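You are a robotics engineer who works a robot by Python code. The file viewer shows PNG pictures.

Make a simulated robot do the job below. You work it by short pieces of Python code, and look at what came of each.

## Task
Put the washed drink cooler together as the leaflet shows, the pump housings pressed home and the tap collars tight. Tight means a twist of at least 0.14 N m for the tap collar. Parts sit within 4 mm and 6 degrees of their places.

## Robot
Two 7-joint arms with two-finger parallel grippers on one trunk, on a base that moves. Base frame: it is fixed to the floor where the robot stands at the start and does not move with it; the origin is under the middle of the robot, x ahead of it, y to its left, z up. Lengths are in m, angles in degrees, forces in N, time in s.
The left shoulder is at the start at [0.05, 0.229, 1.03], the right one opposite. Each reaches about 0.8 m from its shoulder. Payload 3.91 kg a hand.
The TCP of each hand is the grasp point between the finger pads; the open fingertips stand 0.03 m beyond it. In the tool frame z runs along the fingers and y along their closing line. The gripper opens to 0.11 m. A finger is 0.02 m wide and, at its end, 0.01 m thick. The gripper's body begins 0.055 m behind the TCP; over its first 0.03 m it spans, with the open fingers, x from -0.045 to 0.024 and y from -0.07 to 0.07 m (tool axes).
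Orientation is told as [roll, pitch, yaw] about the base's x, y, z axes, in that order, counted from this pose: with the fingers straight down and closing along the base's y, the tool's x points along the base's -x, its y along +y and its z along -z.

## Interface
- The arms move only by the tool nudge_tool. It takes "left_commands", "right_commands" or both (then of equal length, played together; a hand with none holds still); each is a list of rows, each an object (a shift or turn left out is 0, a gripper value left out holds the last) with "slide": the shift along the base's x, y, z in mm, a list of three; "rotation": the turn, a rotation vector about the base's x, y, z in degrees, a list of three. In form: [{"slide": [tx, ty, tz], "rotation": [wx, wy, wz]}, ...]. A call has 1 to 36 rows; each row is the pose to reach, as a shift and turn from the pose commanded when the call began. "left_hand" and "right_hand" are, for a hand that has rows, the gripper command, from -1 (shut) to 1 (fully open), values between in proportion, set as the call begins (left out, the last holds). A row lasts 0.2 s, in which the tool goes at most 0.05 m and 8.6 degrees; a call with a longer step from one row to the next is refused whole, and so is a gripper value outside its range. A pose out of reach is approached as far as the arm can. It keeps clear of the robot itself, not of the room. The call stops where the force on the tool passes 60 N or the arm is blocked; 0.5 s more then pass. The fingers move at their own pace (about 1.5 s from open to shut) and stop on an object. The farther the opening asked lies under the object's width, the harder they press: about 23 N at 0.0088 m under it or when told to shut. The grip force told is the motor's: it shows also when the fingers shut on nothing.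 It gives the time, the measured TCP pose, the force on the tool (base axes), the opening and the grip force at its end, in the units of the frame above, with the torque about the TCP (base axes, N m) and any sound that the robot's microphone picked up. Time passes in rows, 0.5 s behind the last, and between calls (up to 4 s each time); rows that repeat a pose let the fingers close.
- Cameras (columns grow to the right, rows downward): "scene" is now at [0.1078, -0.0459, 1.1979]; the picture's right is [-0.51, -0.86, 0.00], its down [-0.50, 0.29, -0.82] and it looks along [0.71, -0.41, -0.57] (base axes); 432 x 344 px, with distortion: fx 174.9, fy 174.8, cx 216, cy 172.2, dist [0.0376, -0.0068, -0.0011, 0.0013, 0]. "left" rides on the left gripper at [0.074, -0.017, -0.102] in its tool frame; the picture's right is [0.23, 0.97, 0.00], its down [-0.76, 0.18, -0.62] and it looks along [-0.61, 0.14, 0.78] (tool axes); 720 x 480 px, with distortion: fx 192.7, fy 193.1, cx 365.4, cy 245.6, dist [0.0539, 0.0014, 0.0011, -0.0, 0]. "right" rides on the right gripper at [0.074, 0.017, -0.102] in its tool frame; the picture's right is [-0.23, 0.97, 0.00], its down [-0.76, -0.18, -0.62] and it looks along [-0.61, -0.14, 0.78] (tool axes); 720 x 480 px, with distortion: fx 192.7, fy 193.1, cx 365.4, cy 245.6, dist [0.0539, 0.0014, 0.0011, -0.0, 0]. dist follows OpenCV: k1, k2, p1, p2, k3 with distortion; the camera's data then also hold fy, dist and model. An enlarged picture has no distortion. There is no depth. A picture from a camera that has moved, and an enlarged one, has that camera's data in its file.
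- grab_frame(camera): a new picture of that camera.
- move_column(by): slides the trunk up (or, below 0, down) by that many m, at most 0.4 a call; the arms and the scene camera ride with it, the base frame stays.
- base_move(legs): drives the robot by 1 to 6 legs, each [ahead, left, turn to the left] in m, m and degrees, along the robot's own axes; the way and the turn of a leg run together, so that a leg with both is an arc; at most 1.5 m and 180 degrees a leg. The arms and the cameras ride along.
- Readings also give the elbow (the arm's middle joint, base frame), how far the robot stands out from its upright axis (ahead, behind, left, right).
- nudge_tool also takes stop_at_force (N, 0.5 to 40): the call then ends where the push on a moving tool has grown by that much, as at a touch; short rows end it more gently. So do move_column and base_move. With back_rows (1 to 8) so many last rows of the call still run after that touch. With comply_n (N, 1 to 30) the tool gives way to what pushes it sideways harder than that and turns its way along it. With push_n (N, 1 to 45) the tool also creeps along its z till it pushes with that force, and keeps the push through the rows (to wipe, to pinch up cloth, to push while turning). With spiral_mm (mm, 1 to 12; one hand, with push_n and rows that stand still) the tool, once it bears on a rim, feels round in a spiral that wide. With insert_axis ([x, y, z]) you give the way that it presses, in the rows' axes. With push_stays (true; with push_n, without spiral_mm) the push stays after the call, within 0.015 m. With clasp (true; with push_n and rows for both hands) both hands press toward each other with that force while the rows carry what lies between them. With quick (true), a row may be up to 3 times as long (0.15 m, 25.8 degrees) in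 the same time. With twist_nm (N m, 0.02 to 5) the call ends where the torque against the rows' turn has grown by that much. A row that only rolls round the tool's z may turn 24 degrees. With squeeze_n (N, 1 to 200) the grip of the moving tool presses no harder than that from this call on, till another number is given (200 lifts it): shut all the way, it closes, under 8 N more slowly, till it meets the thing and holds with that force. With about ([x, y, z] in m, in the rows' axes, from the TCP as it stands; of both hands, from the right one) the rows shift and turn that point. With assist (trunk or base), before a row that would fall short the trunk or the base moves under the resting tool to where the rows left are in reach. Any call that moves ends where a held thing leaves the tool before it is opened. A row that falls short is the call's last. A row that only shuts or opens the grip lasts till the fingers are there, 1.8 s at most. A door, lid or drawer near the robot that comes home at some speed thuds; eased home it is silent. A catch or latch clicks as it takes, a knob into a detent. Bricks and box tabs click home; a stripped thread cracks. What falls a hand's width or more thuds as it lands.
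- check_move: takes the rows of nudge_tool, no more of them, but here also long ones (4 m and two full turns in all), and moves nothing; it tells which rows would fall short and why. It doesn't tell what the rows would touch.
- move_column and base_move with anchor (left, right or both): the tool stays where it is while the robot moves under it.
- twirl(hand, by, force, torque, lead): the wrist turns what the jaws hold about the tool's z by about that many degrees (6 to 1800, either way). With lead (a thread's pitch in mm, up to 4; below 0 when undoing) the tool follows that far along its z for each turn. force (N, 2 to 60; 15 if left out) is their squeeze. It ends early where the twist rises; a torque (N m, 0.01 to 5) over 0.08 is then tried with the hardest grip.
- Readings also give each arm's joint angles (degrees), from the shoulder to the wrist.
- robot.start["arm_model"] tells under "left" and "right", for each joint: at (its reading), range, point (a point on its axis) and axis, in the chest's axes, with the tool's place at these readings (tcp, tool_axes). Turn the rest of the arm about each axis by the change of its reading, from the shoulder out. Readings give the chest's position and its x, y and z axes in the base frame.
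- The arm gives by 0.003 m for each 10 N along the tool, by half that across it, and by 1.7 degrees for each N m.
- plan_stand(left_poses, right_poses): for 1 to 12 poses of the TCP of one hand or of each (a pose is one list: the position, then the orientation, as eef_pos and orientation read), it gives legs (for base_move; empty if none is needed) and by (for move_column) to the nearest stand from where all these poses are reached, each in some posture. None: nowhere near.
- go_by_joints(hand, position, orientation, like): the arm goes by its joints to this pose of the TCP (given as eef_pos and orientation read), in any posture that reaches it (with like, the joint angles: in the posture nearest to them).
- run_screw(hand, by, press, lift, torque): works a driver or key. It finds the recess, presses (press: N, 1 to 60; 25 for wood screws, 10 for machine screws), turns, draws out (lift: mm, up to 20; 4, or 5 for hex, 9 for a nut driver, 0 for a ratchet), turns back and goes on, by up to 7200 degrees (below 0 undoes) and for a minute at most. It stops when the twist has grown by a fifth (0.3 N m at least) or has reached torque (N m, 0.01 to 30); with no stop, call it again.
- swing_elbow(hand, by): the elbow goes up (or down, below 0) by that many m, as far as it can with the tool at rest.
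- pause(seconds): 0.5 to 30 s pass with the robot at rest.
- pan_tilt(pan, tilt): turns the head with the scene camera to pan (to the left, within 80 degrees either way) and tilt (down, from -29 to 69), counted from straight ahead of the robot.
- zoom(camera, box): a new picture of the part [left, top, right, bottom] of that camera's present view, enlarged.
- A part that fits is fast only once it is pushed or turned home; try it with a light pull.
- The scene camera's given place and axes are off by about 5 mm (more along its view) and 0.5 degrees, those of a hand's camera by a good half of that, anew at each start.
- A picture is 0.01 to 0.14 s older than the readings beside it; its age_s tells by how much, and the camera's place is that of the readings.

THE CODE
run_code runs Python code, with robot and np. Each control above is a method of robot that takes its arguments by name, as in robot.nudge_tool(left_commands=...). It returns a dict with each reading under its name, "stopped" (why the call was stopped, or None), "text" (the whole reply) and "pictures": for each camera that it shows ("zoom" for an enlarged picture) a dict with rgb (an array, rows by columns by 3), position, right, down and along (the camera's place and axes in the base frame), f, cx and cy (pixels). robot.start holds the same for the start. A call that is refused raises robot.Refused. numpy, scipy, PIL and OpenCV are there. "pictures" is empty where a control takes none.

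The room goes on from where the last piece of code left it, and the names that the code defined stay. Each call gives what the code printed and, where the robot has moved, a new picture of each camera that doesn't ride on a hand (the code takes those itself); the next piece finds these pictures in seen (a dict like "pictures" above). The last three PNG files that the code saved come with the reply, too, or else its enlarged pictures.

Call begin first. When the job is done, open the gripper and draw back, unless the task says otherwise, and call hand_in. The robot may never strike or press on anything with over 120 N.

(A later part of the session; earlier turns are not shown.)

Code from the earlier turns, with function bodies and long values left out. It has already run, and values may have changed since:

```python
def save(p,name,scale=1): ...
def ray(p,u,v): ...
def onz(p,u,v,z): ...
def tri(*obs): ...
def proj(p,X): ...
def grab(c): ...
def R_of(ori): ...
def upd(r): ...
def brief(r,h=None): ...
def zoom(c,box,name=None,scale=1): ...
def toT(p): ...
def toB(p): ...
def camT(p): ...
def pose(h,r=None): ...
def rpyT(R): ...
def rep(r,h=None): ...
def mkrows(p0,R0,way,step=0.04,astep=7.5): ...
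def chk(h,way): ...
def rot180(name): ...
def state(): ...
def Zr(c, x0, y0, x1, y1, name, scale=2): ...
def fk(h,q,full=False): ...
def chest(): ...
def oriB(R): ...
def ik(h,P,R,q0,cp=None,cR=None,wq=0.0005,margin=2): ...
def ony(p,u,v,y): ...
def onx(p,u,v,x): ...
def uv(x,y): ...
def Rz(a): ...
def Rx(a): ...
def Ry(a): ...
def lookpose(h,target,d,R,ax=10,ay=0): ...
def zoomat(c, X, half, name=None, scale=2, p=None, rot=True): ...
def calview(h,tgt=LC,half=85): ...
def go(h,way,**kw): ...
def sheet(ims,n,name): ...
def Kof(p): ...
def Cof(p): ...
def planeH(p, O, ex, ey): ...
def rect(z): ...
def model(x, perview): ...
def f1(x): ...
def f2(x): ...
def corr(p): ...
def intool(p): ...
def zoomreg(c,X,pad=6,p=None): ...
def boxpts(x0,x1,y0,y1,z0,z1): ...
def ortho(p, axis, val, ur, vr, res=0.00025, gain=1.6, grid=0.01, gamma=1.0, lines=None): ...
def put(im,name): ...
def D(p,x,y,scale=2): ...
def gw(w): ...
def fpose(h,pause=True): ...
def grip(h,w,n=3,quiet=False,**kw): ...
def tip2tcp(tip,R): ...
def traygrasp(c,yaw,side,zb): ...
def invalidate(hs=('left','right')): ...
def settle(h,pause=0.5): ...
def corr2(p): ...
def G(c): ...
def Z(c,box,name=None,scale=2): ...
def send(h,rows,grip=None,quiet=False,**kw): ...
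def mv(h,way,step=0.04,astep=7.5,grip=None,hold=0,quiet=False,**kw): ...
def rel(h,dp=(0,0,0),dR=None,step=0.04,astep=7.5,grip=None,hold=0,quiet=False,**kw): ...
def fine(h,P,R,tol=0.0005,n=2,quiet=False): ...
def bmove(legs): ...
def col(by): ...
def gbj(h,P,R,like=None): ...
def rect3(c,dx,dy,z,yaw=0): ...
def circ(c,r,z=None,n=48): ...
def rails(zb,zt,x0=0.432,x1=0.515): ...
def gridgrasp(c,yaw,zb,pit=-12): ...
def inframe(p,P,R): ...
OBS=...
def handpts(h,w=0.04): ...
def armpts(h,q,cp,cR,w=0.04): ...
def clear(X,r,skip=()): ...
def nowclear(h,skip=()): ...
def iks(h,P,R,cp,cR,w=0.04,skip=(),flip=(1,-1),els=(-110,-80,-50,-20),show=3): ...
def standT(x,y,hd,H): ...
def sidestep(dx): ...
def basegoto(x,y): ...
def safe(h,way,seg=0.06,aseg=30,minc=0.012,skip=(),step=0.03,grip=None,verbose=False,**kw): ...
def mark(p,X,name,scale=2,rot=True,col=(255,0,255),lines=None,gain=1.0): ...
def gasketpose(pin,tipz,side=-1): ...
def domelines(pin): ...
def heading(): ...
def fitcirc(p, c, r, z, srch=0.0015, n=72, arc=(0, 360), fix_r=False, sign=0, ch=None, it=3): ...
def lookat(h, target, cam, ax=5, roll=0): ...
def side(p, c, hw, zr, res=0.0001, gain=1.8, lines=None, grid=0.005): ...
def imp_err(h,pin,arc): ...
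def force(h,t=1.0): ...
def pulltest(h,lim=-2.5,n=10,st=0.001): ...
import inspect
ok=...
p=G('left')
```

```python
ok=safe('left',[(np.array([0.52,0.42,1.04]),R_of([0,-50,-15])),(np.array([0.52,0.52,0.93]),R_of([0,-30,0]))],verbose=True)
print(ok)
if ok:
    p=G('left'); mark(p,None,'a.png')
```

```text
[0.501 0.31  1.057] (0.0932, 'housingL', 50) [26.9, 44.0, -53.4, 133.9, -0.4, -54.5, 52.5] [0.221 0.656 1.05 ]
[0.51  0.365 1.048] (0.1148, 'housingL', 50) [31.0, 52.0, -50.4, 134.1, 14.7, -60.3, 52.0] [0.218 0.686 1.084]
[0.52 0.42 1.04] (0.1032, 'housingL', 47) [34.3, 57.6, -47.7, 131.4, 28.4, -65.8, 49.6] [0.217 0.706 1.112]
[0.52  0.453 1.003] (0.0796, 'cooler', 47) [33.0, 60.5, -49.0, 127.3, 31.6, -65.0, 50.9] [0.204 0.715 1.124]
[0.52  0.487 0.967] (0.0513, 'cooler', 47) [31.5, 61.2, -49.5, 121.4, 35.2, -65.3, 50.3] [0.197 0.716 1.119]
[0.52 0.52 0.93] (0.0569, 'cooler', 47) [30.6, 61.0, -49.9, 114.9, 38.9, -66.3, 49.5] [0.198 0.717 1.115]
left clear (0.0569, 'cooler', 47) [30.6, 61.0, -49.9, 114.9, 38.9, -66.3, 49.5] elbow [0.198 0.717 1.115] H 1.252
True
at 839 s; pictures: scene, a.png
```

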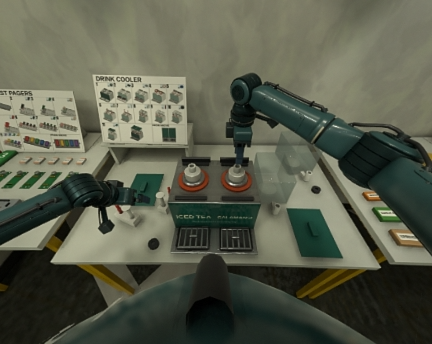

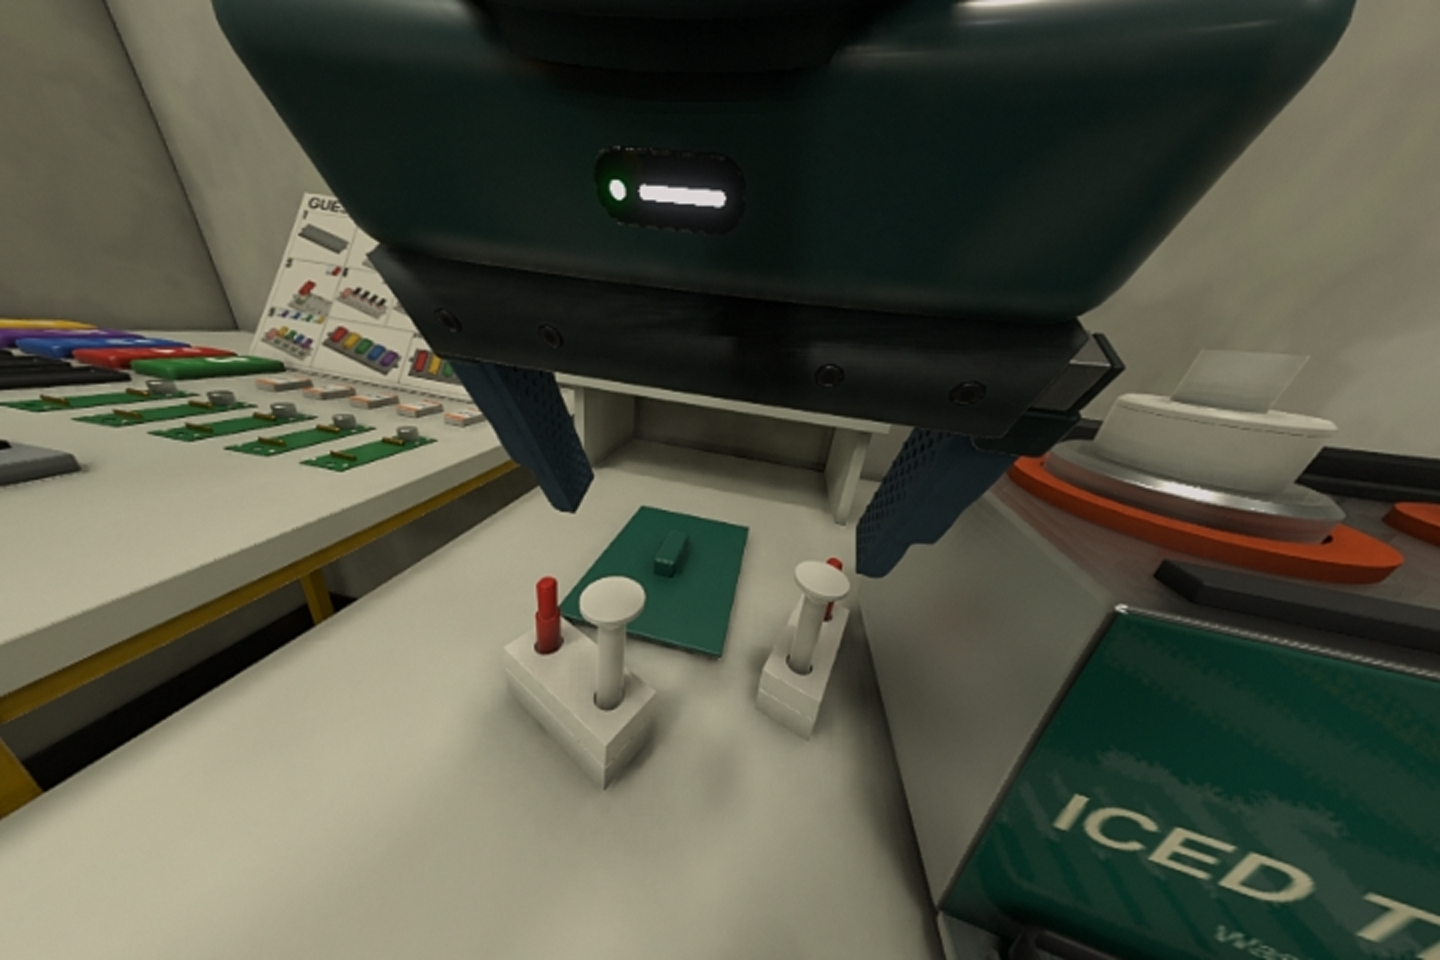

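```python
pa0=p
ok=safe('left',[(np.array([0.51,0.56,0.85]),R_of([0,-30,0]))])
settle('left')
pa1=G('left'); mark(pa1,None,'a.png')
put(side(pa1,(0.5554,0.5694),0.03,(0.74,0.85),res=0.00012),'b.png')
put(side(pa1,(0.5794,0.6243),0.03,(0.74,0.85),res=0.00012),'c.png')
```

```text
left clear (0.0221, 'tubeA', 50) [22.2, 61.9, -51.7, 104.7, 34.2, -50.9, 47.5] elbow [0.173 0.718 1.107] H 1.252
view heading 9.1 left dir [-0.16  0.99]
view heading 23.2 left dir [-0.39  0.92]
at 842 s; pictures: scene, a.png, b.png, c.png
```

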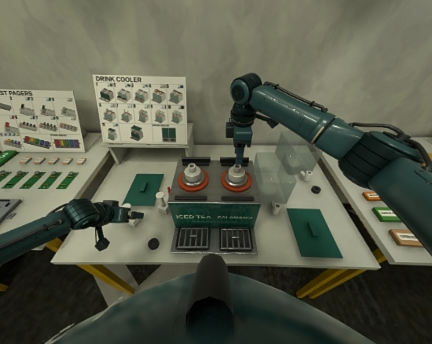

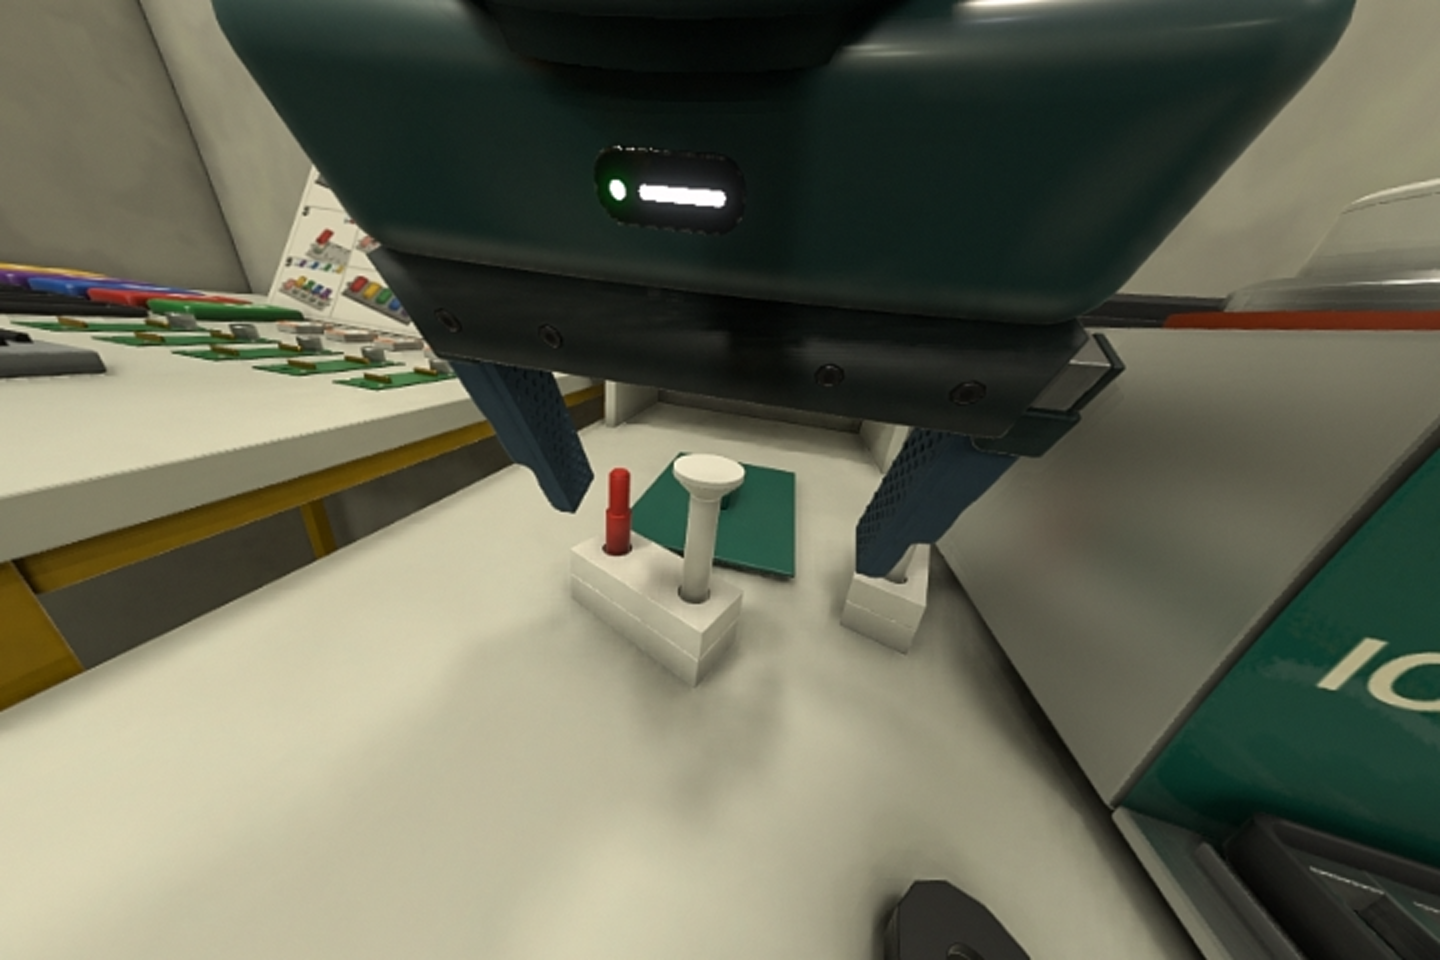

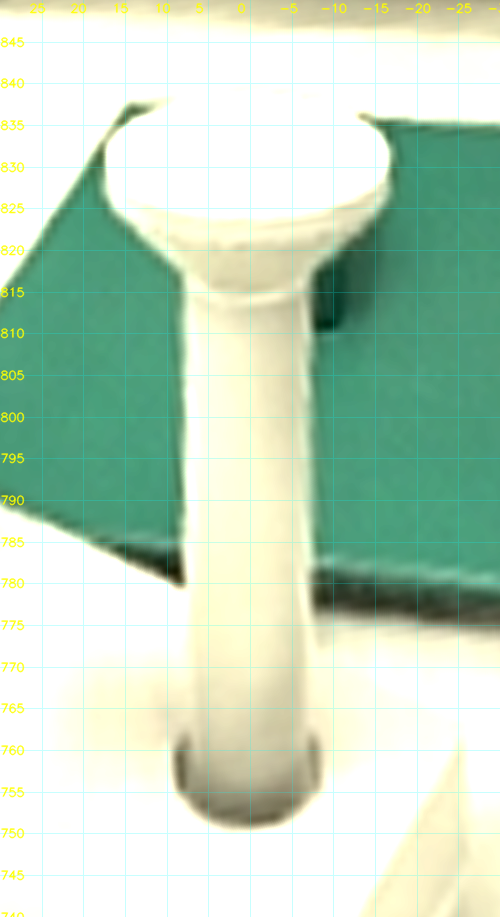

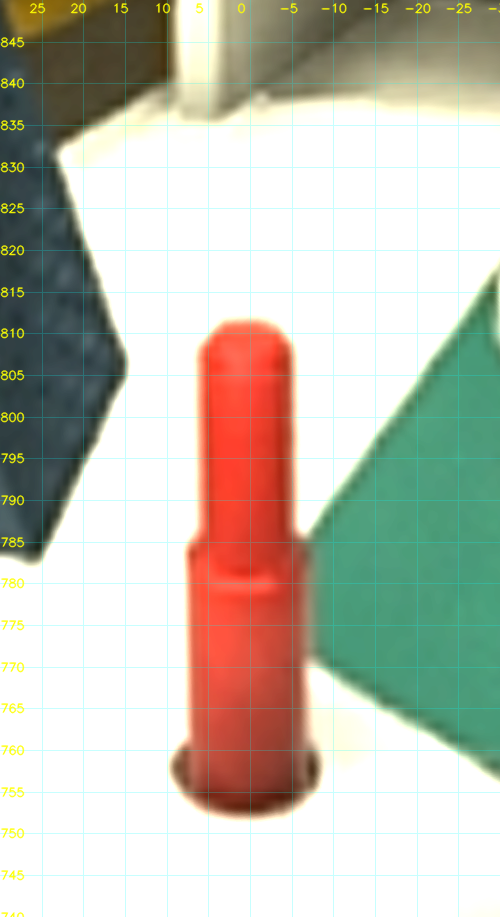

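```python
Rt=R_of([0,-50,0])
def tcp_for(pt,R,fromtip=0.018): return np.array(pt)-R[:,2]*(0.03-fromtip)
Pg=tcp_for((0.5554,0.5697,0.789),Rt); print(Pg)
pre=Pg+np.array([-0.05,0,0.008])
ok=safe('left',[(pre,Rt)],grip=gw(0.045),verbose=True)
if ok:
    settle('left'); fine('left',pre,Rt)
    pa2=G('left'); mark(pa2,None,'a.png')
    put(side(pa2,(0.5554,0.5694),0.03,(0.74,0.85),res=0.00012,gain=1.1),'b.png')
```

```text
[0.5462 0.5697 0.7967]
[0.496 0.57  0.805] (0.0308, 'tubeA', 50) [1.4, 56.7, -41.9, 99.5, -9.4, -30.6, 73.4] [0.123 0.705 1.071]
left clear (0.0308, 'tubeA', 50) [1.4, 56.7, -41.9, 99.5, -9.4, -30.6, 73.4] elbow [0.123 0.705 1.071] H 1.252
left at [0.4963 0.5698 0.8045] [ -0.1 -49.9   0. ] err mm [-0.1 -0.1  0.2]
view heading 5.2 left dir [-0.09  1.  ]
at 844 s; pictures: scene, a.png, b.png
```

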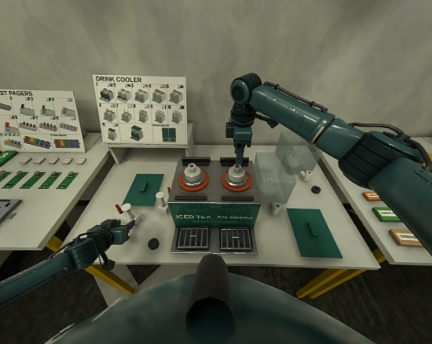

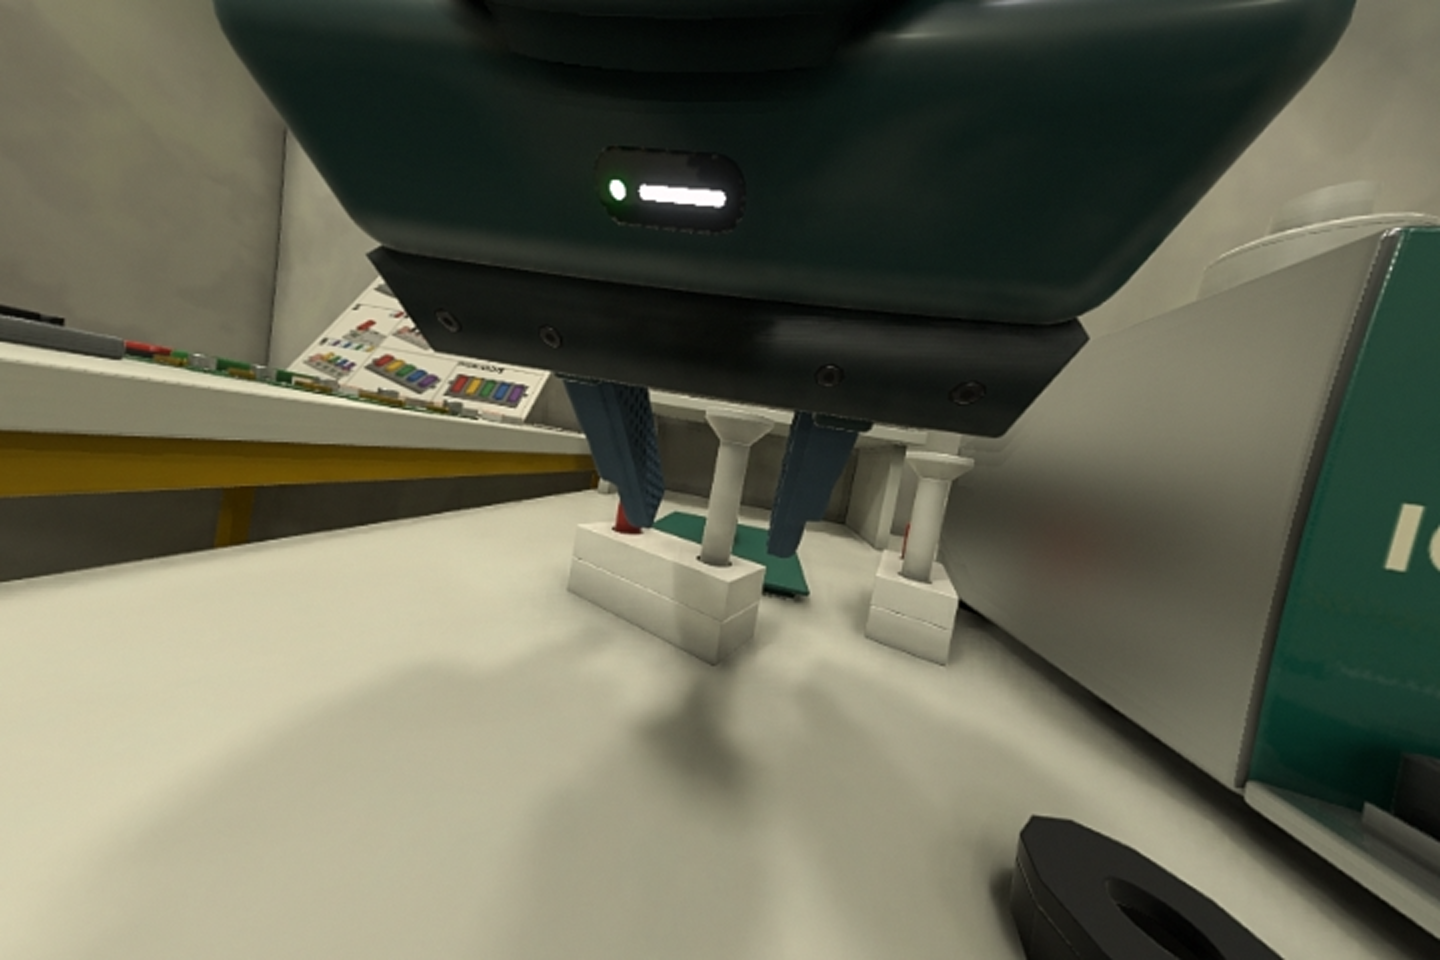

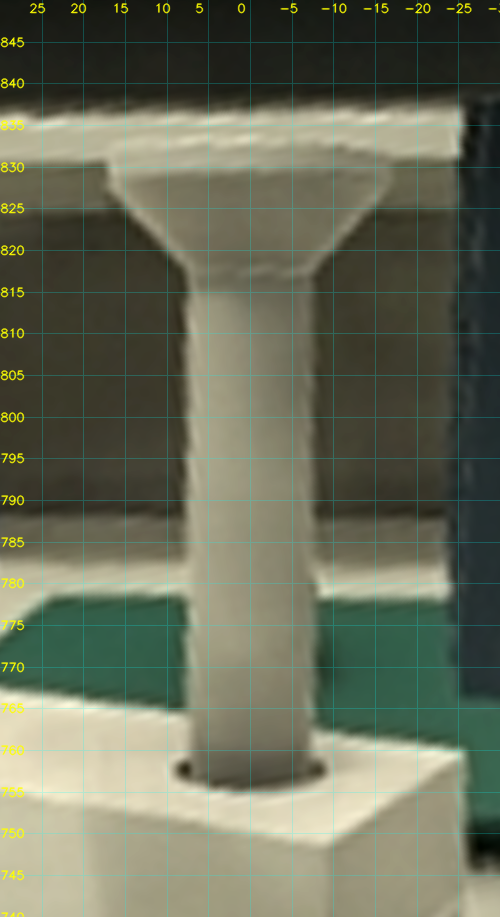

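```python
Pg=tcp_for((0.5554,0.5693,0.789),Rt)
mv('left',(Pg+np.array([-0.03,0,0]),Rt),step=0.015,quiet=True)
mv('left',(Pg,Rt),step=0.008,stop_at_force=4)
settle('left'); fine('left',Pg,Rt)
grip('left',0.02,n=2); grip('left',0,n=3)
pa3=G('left'); mark(pa3,None,'a.png')
put(side(pa3,(0.5554,0.5694),0.03,(0.72,0.83),res=0.00012,gain=1.1),'b.png')
```

```text
left T [0.5466 0.5691 0.7959] rpy [ -0.1 -49.9  -0. ] F [-0.1 -0.1  0.3] M [0.01 0.02 0.01] w 0.0447 g 0.1
   left joints allow a turn about the tool's z of: [310.0, -200.0] | stops so far: 1
left at [0.5463 0.5691 0.7971] [ -0.1 -50.    0.1] err mm [-0.1  0.2 -0.4]
left T [0.5464 0.5693 0.796 ] rpy [ -0.1 -50.    0.2] F [-0.7 -0.3 -1.3] M [-0.01  0.01 -0.01] w 0.0195 g 0.0
   left joints allow a turn about the tool's z of: [310.0, -200.0] | stops so far: 1
left T [0.5464 0.5693 0.796 ] rpy [ -0.1 -50.    0.2] F [-0.5 -1.   0.7] M [ 0.01 -0.01  0.02] w 0.0139 g 22.5
   left joints allow a turn about the tool's z of: [310.0, -200.0] | stops so far: 1
view heading 7.4 left dir [-0.13  0.99]
at 850 s; pictures: scene, a.png, b.png
```

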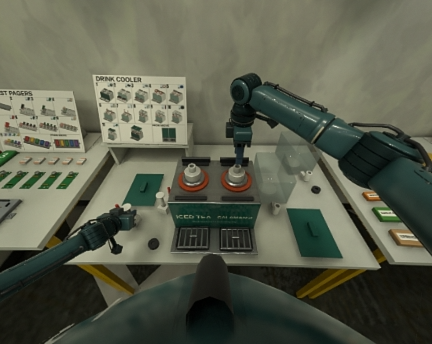

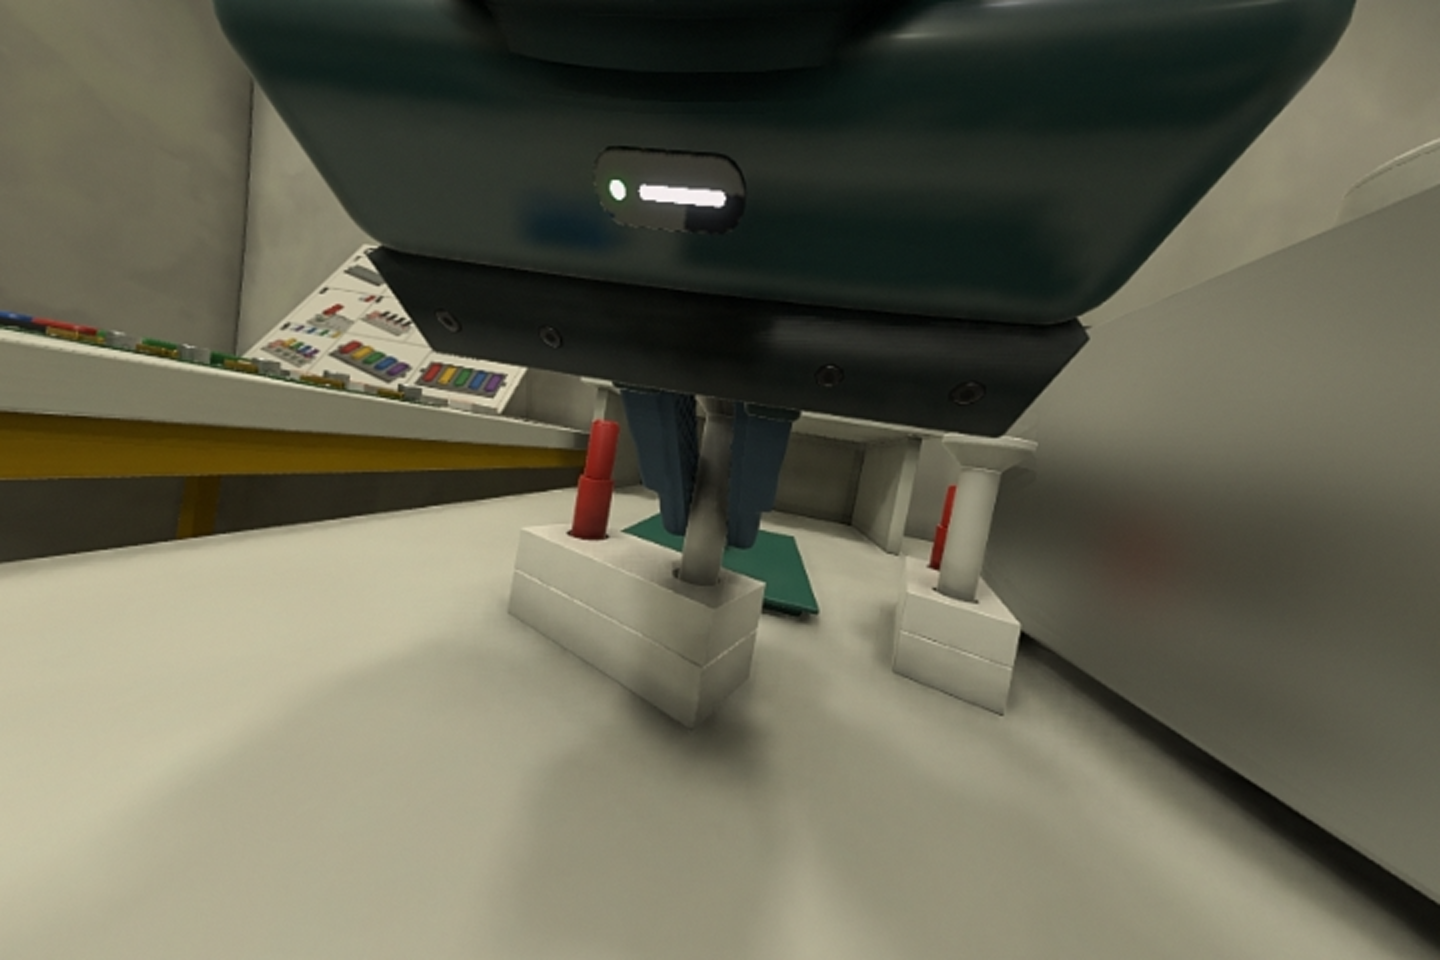

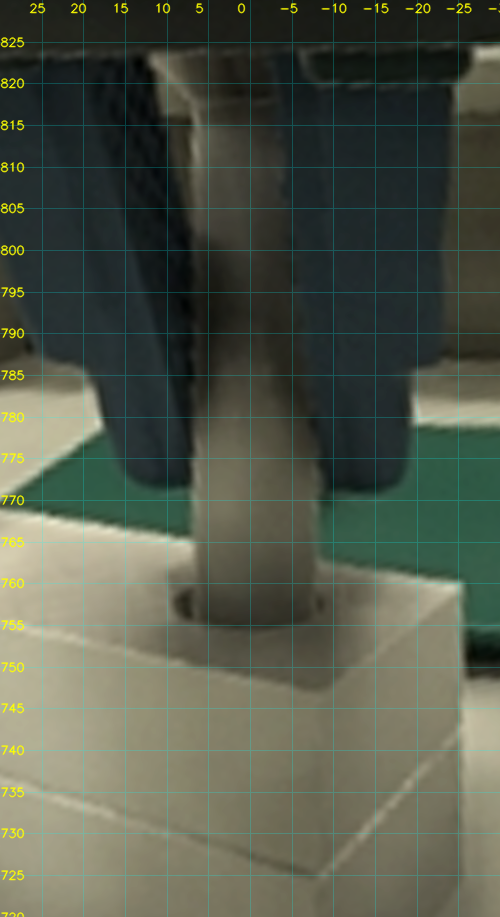

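```python
Pc,Rc=pose('left')
mv('left',(Pg+np.array([0,0.0003,0.02]),Rt),step=0.004,stop_at_force=4)
pa4=G('left'); put(side(pa4,(0.5554,0.5694),0.04,(0.71,0.83),res=0.00015,gain=1.1),'a.png')
mv('left',(Pg+np.array([0,0.0003,0.06]),Rt),step=0.006,stop_at_force=4)
settle('left')
pa5=G('left'); put(side(pa5,(0.5554,0.5694),0.04,(0.74,0.87),res=0.00015,gain=1.1),'b.png'); print(pose('left')[0])
```

```text
left T [0.5469 0.5704 0.8154] rpy [ -0.1 -50.    0.2] F [ 0.2 -0.6  0. ] M [-0.03 -0.    0.  ] w 0.0139 g 22.4
   left joints allow a turn about the tool's z of: [310.0, -200.0] | stops so far: 1
view heading 7.4 left dir [-0.13  0.99]
left T [0.5462 0.5687 0.856 ] rpy [  0.  -49.9   0.1] F [ 0.6 -0.4 -0.4] M [-0.03 -0.    0.01] w 0.0139 g 22.3
   left joints allow a turn about the tool's z of: [300.0, -200.0] | stops so far: 1
view heading 7.3 left dir [-0.13  0.99]
[0.5463 0.569  0.8558]
at 854 s; pictures: scene, a.png, b.png
```

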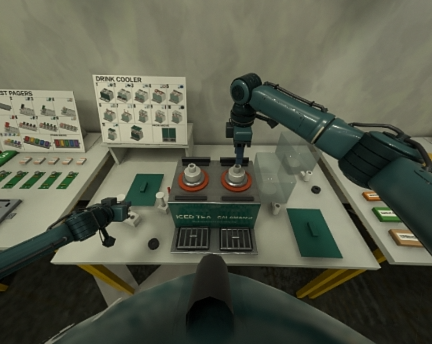

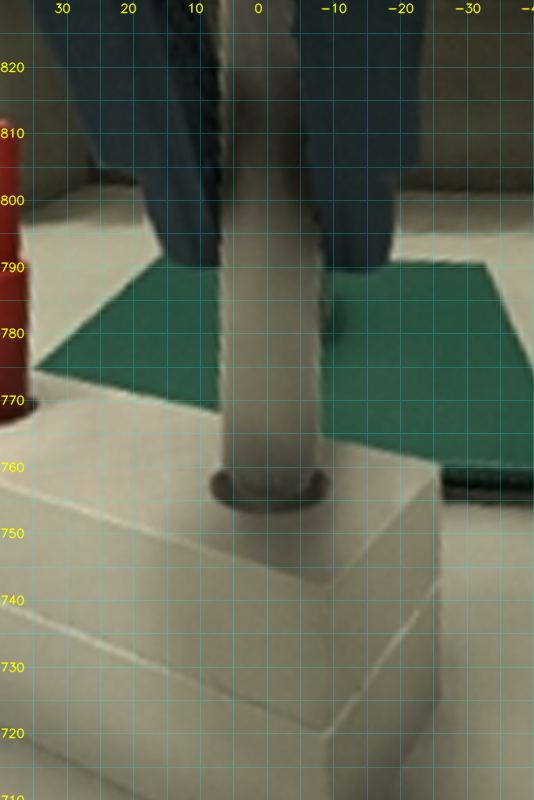

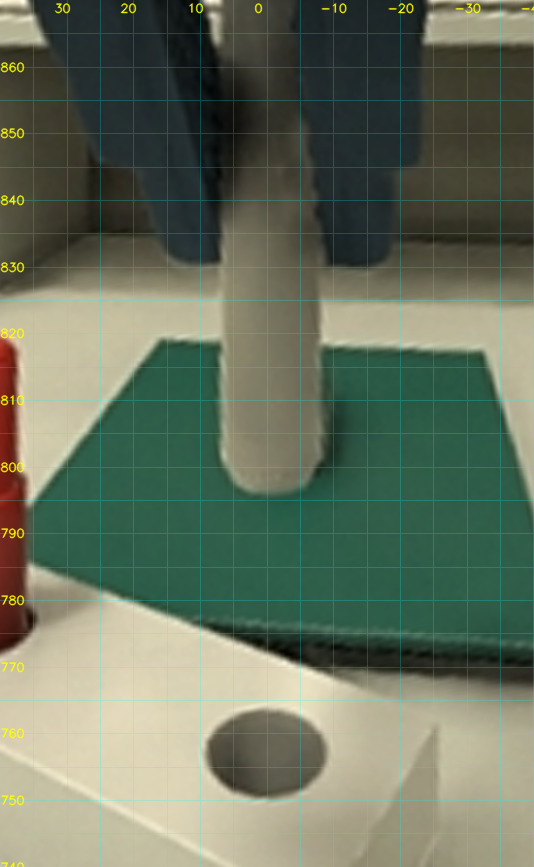

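```python
OBS['tubeA']=(0.535,0.60,0.55,0.645,0.72,0.76); OBS['pistA']=(0.572,0.587,0.617,0.632,0.72,0.812)
for cam in [(0.60,-0.04,1.02),(0.57,-0.03,1.02),(0.63,-0.04,1.03)]:
    Po,Ro=lookat('right',(0.628,0.152,1.0),cam)
    print(cam,Po,rpyT(Ro))
Po,Ro=lookat('right',(0.628,0.152,1.0),(0.59,-0.04,1.02))
ok=safe('right',[(np.array([0.62,0.10,1.08]),R_of([0,-20,85])),(Po,Ro)],verbose=True)
print(ok)
if ok:
    settle('right'); pr=G('right'); mark(pr,None,'a.png')
    put(side(pr,(0.6277,0.152),0.04,(0.91,1.03),res=0.00015,gain=1.1),'b.png')
```

```text
(0.6, -0.04, 1.02) [0.6333 0.0705 1.0734] [ -0.     -79.1149  81.7029]
(0.57, -0.03, 1.02) [0.6209 0.0737 1.0732] [  0.     -79.0228  72.3239]
(0.63, -0.04, 1.03) [0.6458 0.0769 1.0774] [  0.     -76.1198  90.5968]
[0.624 0.127 1.065] (0.0752, 'housingR', 47) [75.3, 21.3, -63.7, 71.2, 76.5, -97.1, -41.3] [ 0.405 -0.096  1.184]
[0.62 0.1  1.08] (0.092, 'housingR', 50) [71.6, 28.6, -57.2, 76.7, 81.8, -93.6, -42.2] [ 0.386 -0.137  1.173]
[0.624 0.084 1.077] (0.0906, 'housingR', 50) [56.5, 36.6, -43.2, 79.2, 97.6, -76.2, -53.9] [ 0.338 -0.178  1.121]
[0.629 0.069 1.074] (0.0908, 'housingR', 50) [40.5, 33.6, -27.0, 74.1, 116.5, -68.7, -73.3] [ 0.3   -0.168  1.064]
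right clear (0.0908, 'housingR', 50) [40.5, 33.6, -27.0, 74.1, 116.5, -68.7, -73.3] elbow [ 0.3   -0.168  1.064] H 1.253
True
view heading 77.6 left dir [-0.98  0.21]
at 858 s; pictures: scene, a.png, b.png
```

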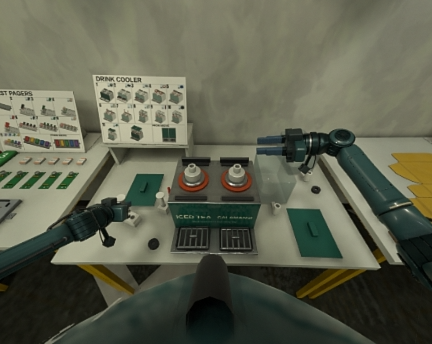

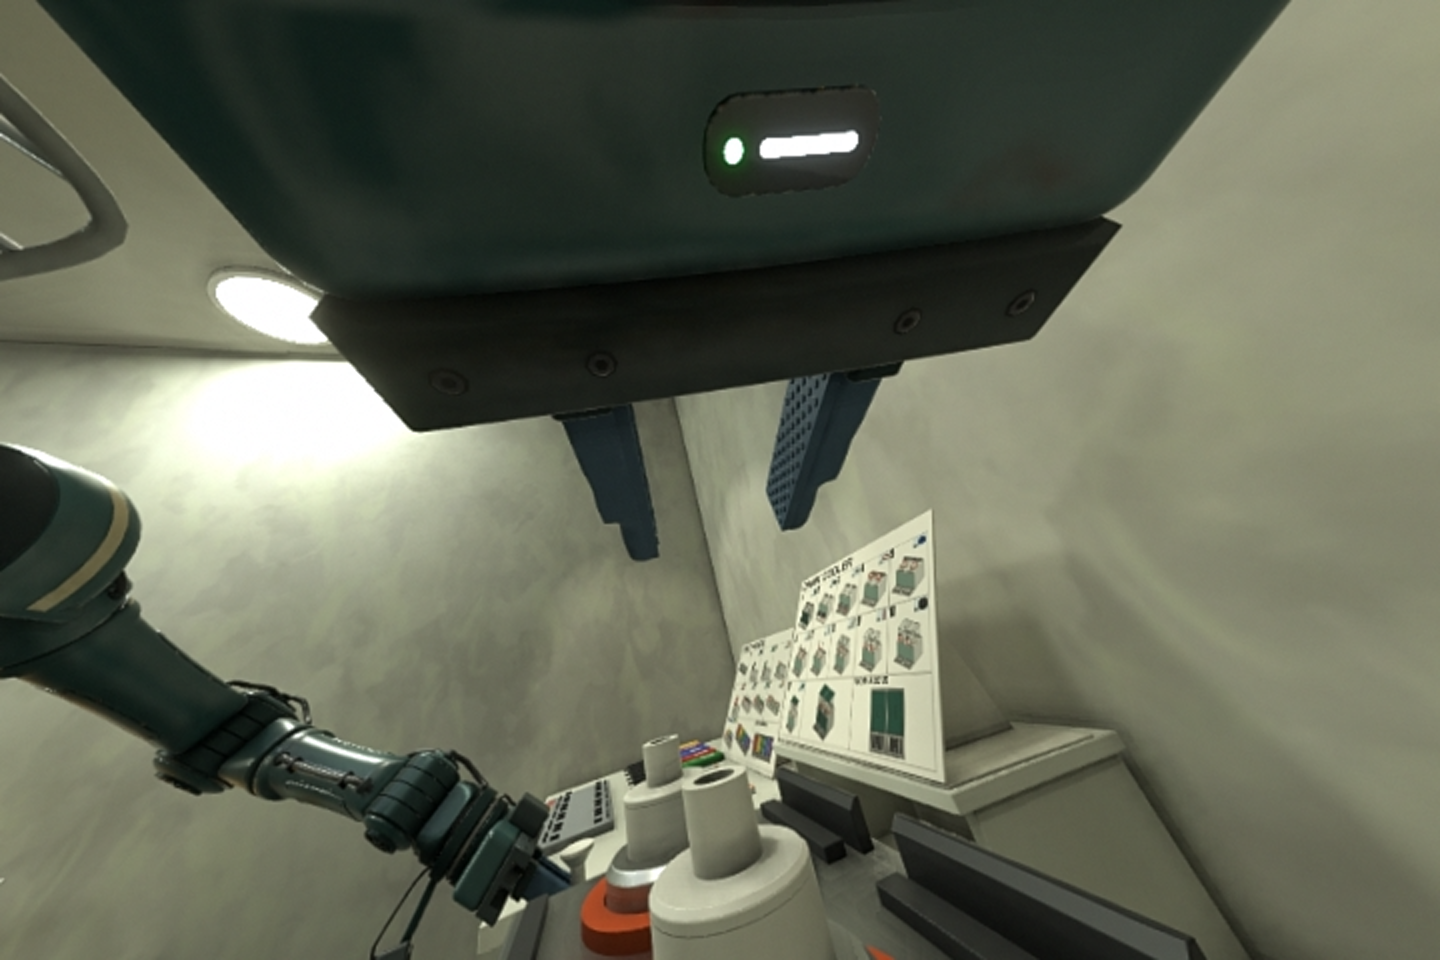

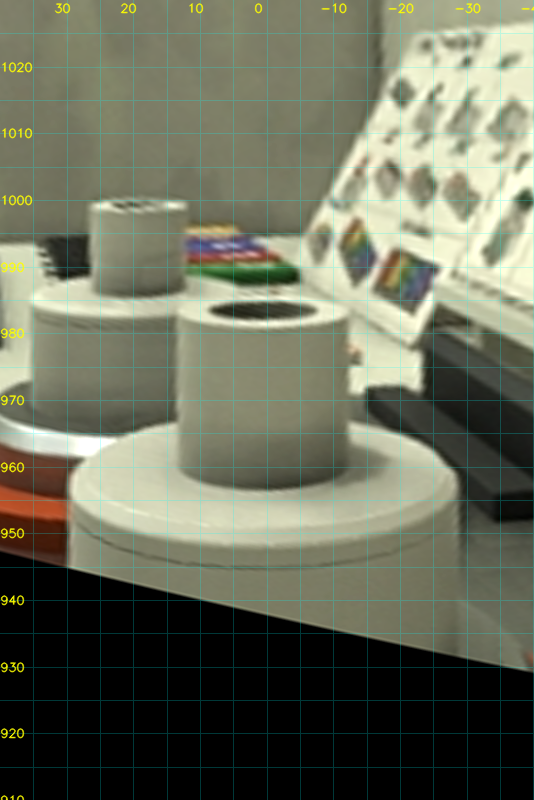

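```python
rel('right',(-0.003,-0.015,0),quiet=True)
Pc,Rc=pose('left')
tubeL=Rc.T@(np.array([0.5554,0.5688,0.799])-Pc); print('tube bottom in tool',tubeL)
def tcp_tube(pt,R): return np.array(pt)-R@tubeL
R2=R_of([0,-50,-25])
P2=tcp_tube((0.6277,0.1525,1.0),R2)
ok=safe('left',[(np.array([0.56,0.56,1.09]),Rt),(np.array([0.60,0.35,1.09]),R_of([0,-50,-15])),(P2+[0,0,0.03],R2),(P2,R2)],verbose=True)
if ok:
    settle('left'); fine('left',P2,R2); settle('right')
    pl=G('left'); pr=G('right')
    put(side(pl,(0.6277,0.1525),0.03,(0.96,1.06),res=0.00012,gain=1.3),'a.png')
    put(side(pr,(0.6277,0.1525),0.04,(0.96,1.10),res=0.00015,gain=1.3),'b.png')
```

```text
tube bottom in tool [0.0374 0.0001 0.0436]
[0.55  0.567 0.915] (0.1027, 'pistA', 50) [18.9, 65.1, -46.6, 109.5, 14.3, -41.2, 61.6] [0.16  0.726 1.122]
[0.553 0.565 0.973] (0.1423, 'cooler', 1) [24.2, 68.9, -44.9, 115.4, 23.6, -47.0, 57.6] [0.168 0.735 1.146]
[0.557 0.562 1.032] (0.1775, 'cooler', 1) [31.7, 72.2, -44.0, 120.1, 33.1, -53.1, 54.3] [0.169 0.742 1.17 ]
[0.56 0.56 1.09] (0.2224, 'housingL', 47) [38.6, 73.2, -40.4, 122.5, 42.4, -60.2, 49.6] [0.177 0.746 1.184]
[0.57  0.508 1.09 ] (0.1757, 'housingL', 47) [42.2, 63.4, -42.6, 122.9, 38.8, -67.2, 48.3] [0.218 0.723 1.148]
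[0.58  0.455 1.09 ] (0.1349, 'housingL', 47) [46.7, 54.9, -46.7, 121.9, 36.2, -71.3, 47.4] [0.25  0.696 1.132]
[0.59  0.402 1.09 ] (0.1045, 'housingL', 47) [49.8, 45.7, -49.9, 119.3, 33.3, -75.0, 46.3] [0.283 0.661 1.116]
[0.6  0.35 1.09] (0.0949, 'housingL', 47) [52.5, 37.2, -52.8, 115.2, 31.0, -76.6, 45.1] [0.315 0.63  1.107]
[0.605 0.302 1.089] (0.0949, 'housingL', 47) [55.0, 30.2, -56.3, 111.7, 29.0, -77.6, 45.6] [0.338 0.593 1.103]
[0.61  0.253 1.088] (0.0948, 'housingL', 50) [56.7, 22.7, -58.6, 106.7, 26.9, -77.9, 45.3] [0.357 0.56  1.1  ]
[0.614 0.205 1.088] (0.0926, 'housingR', 47) [59.0, 15.6, -61.4, 100.4, 25.5, -76.5, 45.2] [0.369 0.521 1.102]
[0.619 0.156 1.087] (0.0918, 'housingR', 47) [60.5, 8.2, -62.9, 93.5, 24.3, -75.1, 44.4] [0.382 0.481 1.106]
[0.619 0.156 1.057] (0.0629, 'housingR', 47) [57.5, 8.8, -64.3, 92.8, 21.6, -72.0, 45.0] [0.37  0.482 1.094]
left clear (0.0629, 'housingR', 47) [57.5, 8.8, -64.3, 92.8, 21.6, -72.0, 45.0] elbow [0.37  0.482 1.094] H 1.252
left at [0.6195 0.1565 1.0569] [  0.2 -49.9 -25.5] err mm [-0.4 -0.2 -0.2]
view heading -18.1 left dir [0.31 0.95]
view heading 77.9 left dir [-0.98  0.21]
at 873 s; pictures: scene, a.png, b.png
```

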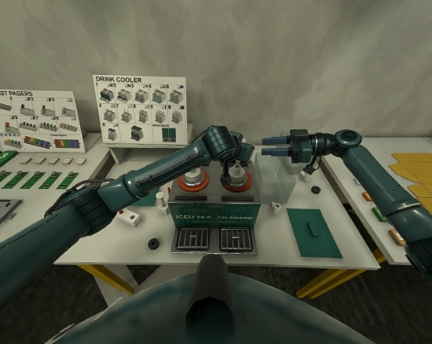

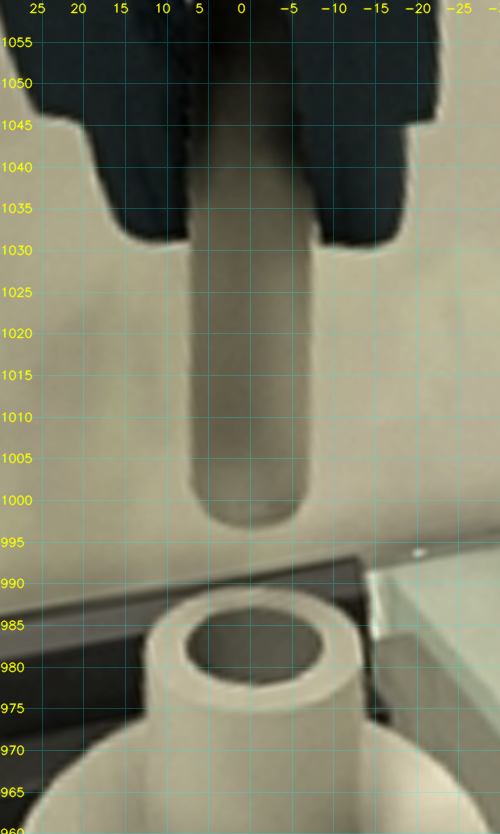

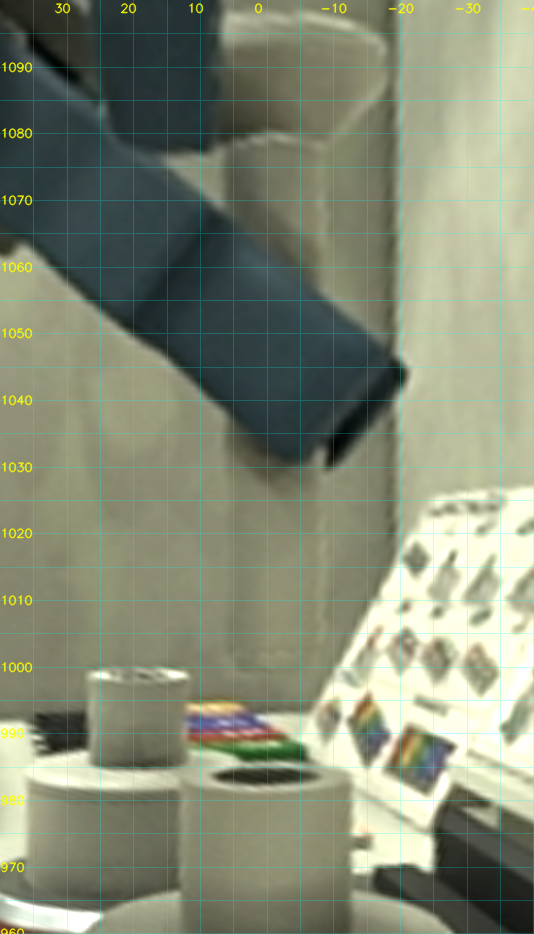

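```python
P3=pose('left')[0]+np.array([-0.0016,0,-0.012])
mv('left',(P3,R2),step=0.004,quiet=True); settle('left'); fine('left',P3,R2)
pl=G('left'); pr=G('right')
put(side(pl,(0.6277,0.1525),0.025,(0.965,1.02),res=0.0001,gain=1.3),'a.png')
put(side(pr,(0.6277,0.1525),0.025,(0.965,1.02),res=0.0001,gain=1.6),'b.png')
```

```text
left at [0.6182 0.1563 1.0441] [  0.3 -49.9 -25.1] err mm [-0.1  0.3  0. ]
view heading -17.4 left dir [0.3  0.95]
view heading 77.9 left dir [-0.98  0.21]
at 877 s; pictures: scene, a.png, b.png
```

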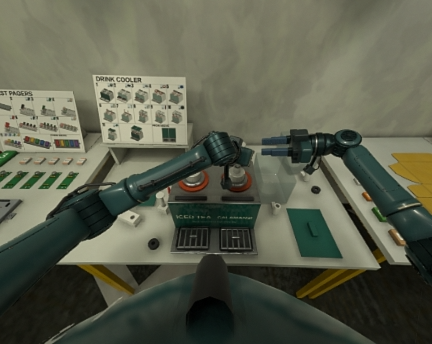

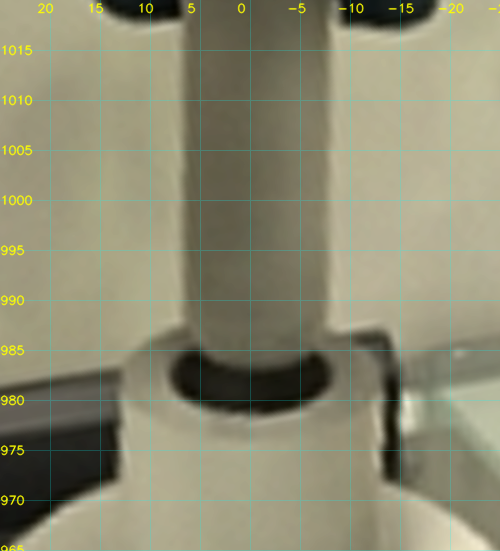

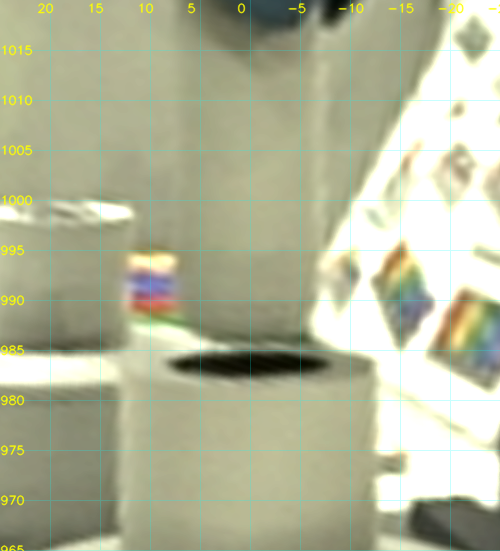

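```python
P4=pose('left')[0]+np.array([-0.0001,0.0005,0])
r=mv('left',[(P4+[0,0,-0.001],R2),(P4+[0,0,-0.029],R2)],step=0.002,stop_at_force=3)
settle('left'); print(pose('left')[0], P4)
pl=G('left'); pr=G('right')
put(side(pl,(0.6277,0.1525),0.025,(0.965,1.04),res=0.0001,gain=1.3),'a.png')
put(side(pr,(0.6277,0.1525),0.04,(0.95,1.08),res=0.00015,gain=1.4),'b.png')
```

```text
left T [0.6177 0.1564 1.0329] rpy [ -0.3 -50.4 -24.6] F [0.3 0.3 0.5] M [-0.01 -0.04  0.06] w 0.0138 g 23.0
STOPPED stopped in row 8 (left hand): the force on the tool changed by as much as was asked; the commanded pose now lies on the row's line, as far along as the tool got
   left joints allow a turn about the tool's z of: [300.0, -130.0] | stops so far: 1 | stopped in row 8 (left hand): the force on the tool changed by as much as was asked; the commanded pose now lies on the row's line, as far along as the tool got
[0.6178 0.1564 1.0332] [0.6173 0.1563 1.0429]
view heading -17.5 left dir [0.3  0.95]
view heading 77.9 left dir [-0.98  0.21]
at 880 s; pictures: scene, a.png, b.png
```

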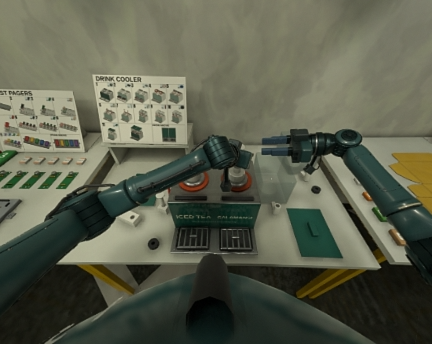

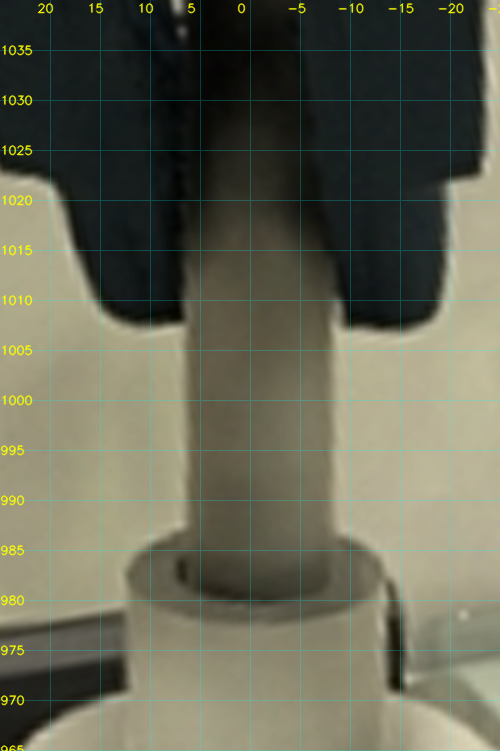

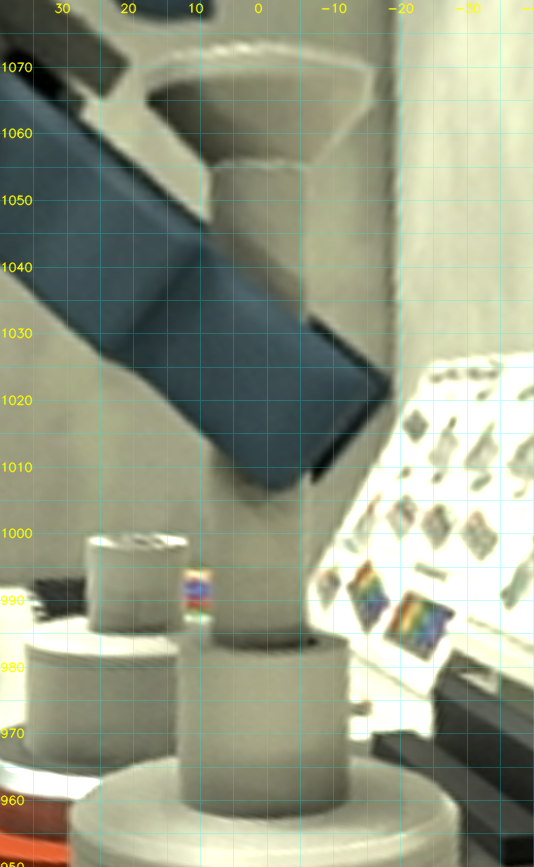

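```python
P5=pose('left')[0]+np.array([0.0005,0.0004,0])
r=mv('left',[(P5+[0,0,-0.001],R2),(P5+[0,0,-0.019],R2)],step=0.0015,stop_at_force=3.5)
settle('left'); print(pose('left')[0], P5)
pl=G('left'); pr=G('right')
put(side(pl,(0.6277,0.1525),0.025,(0.965,1.04),res=0.0001,gain=1.3),'a.png')
put(side(pr,(0.6277,0.1525),0.04,(0.95,1.08),res=0.00015,gain=1.4),'b.png')
```

```text
left T [0.6175 0.1566 1.018 ] rpy [  0.1 -49.8 -24.9] F [-0.7 -0.7 -0.2] M [ 0.01 -0.03 -0.03] w 0.0138 g 23.3
STOPPED stopped in row 15 (left hand): the force on the tool changed by as much as was asked; the commanded pose now lies on the row's line, as far along as the tool got
   left joints allow a turn about the tool's z of: [300.0, -120.0] | stops so far: 1 | stopped in row 15 (left hand): the force on the tool changed by as much as was asked; the commanded pose now lies on the row's line, as far along as the tool got
[0.6176 0.1565 1.018 ] [0.6183 0.1568 1.0332]
view heading -17.5 left dir [0.3  0.95]
view heading 77.9 left dir [-0.98  0.21]
at 884 s; pictures: scene, a.png, b.png
```

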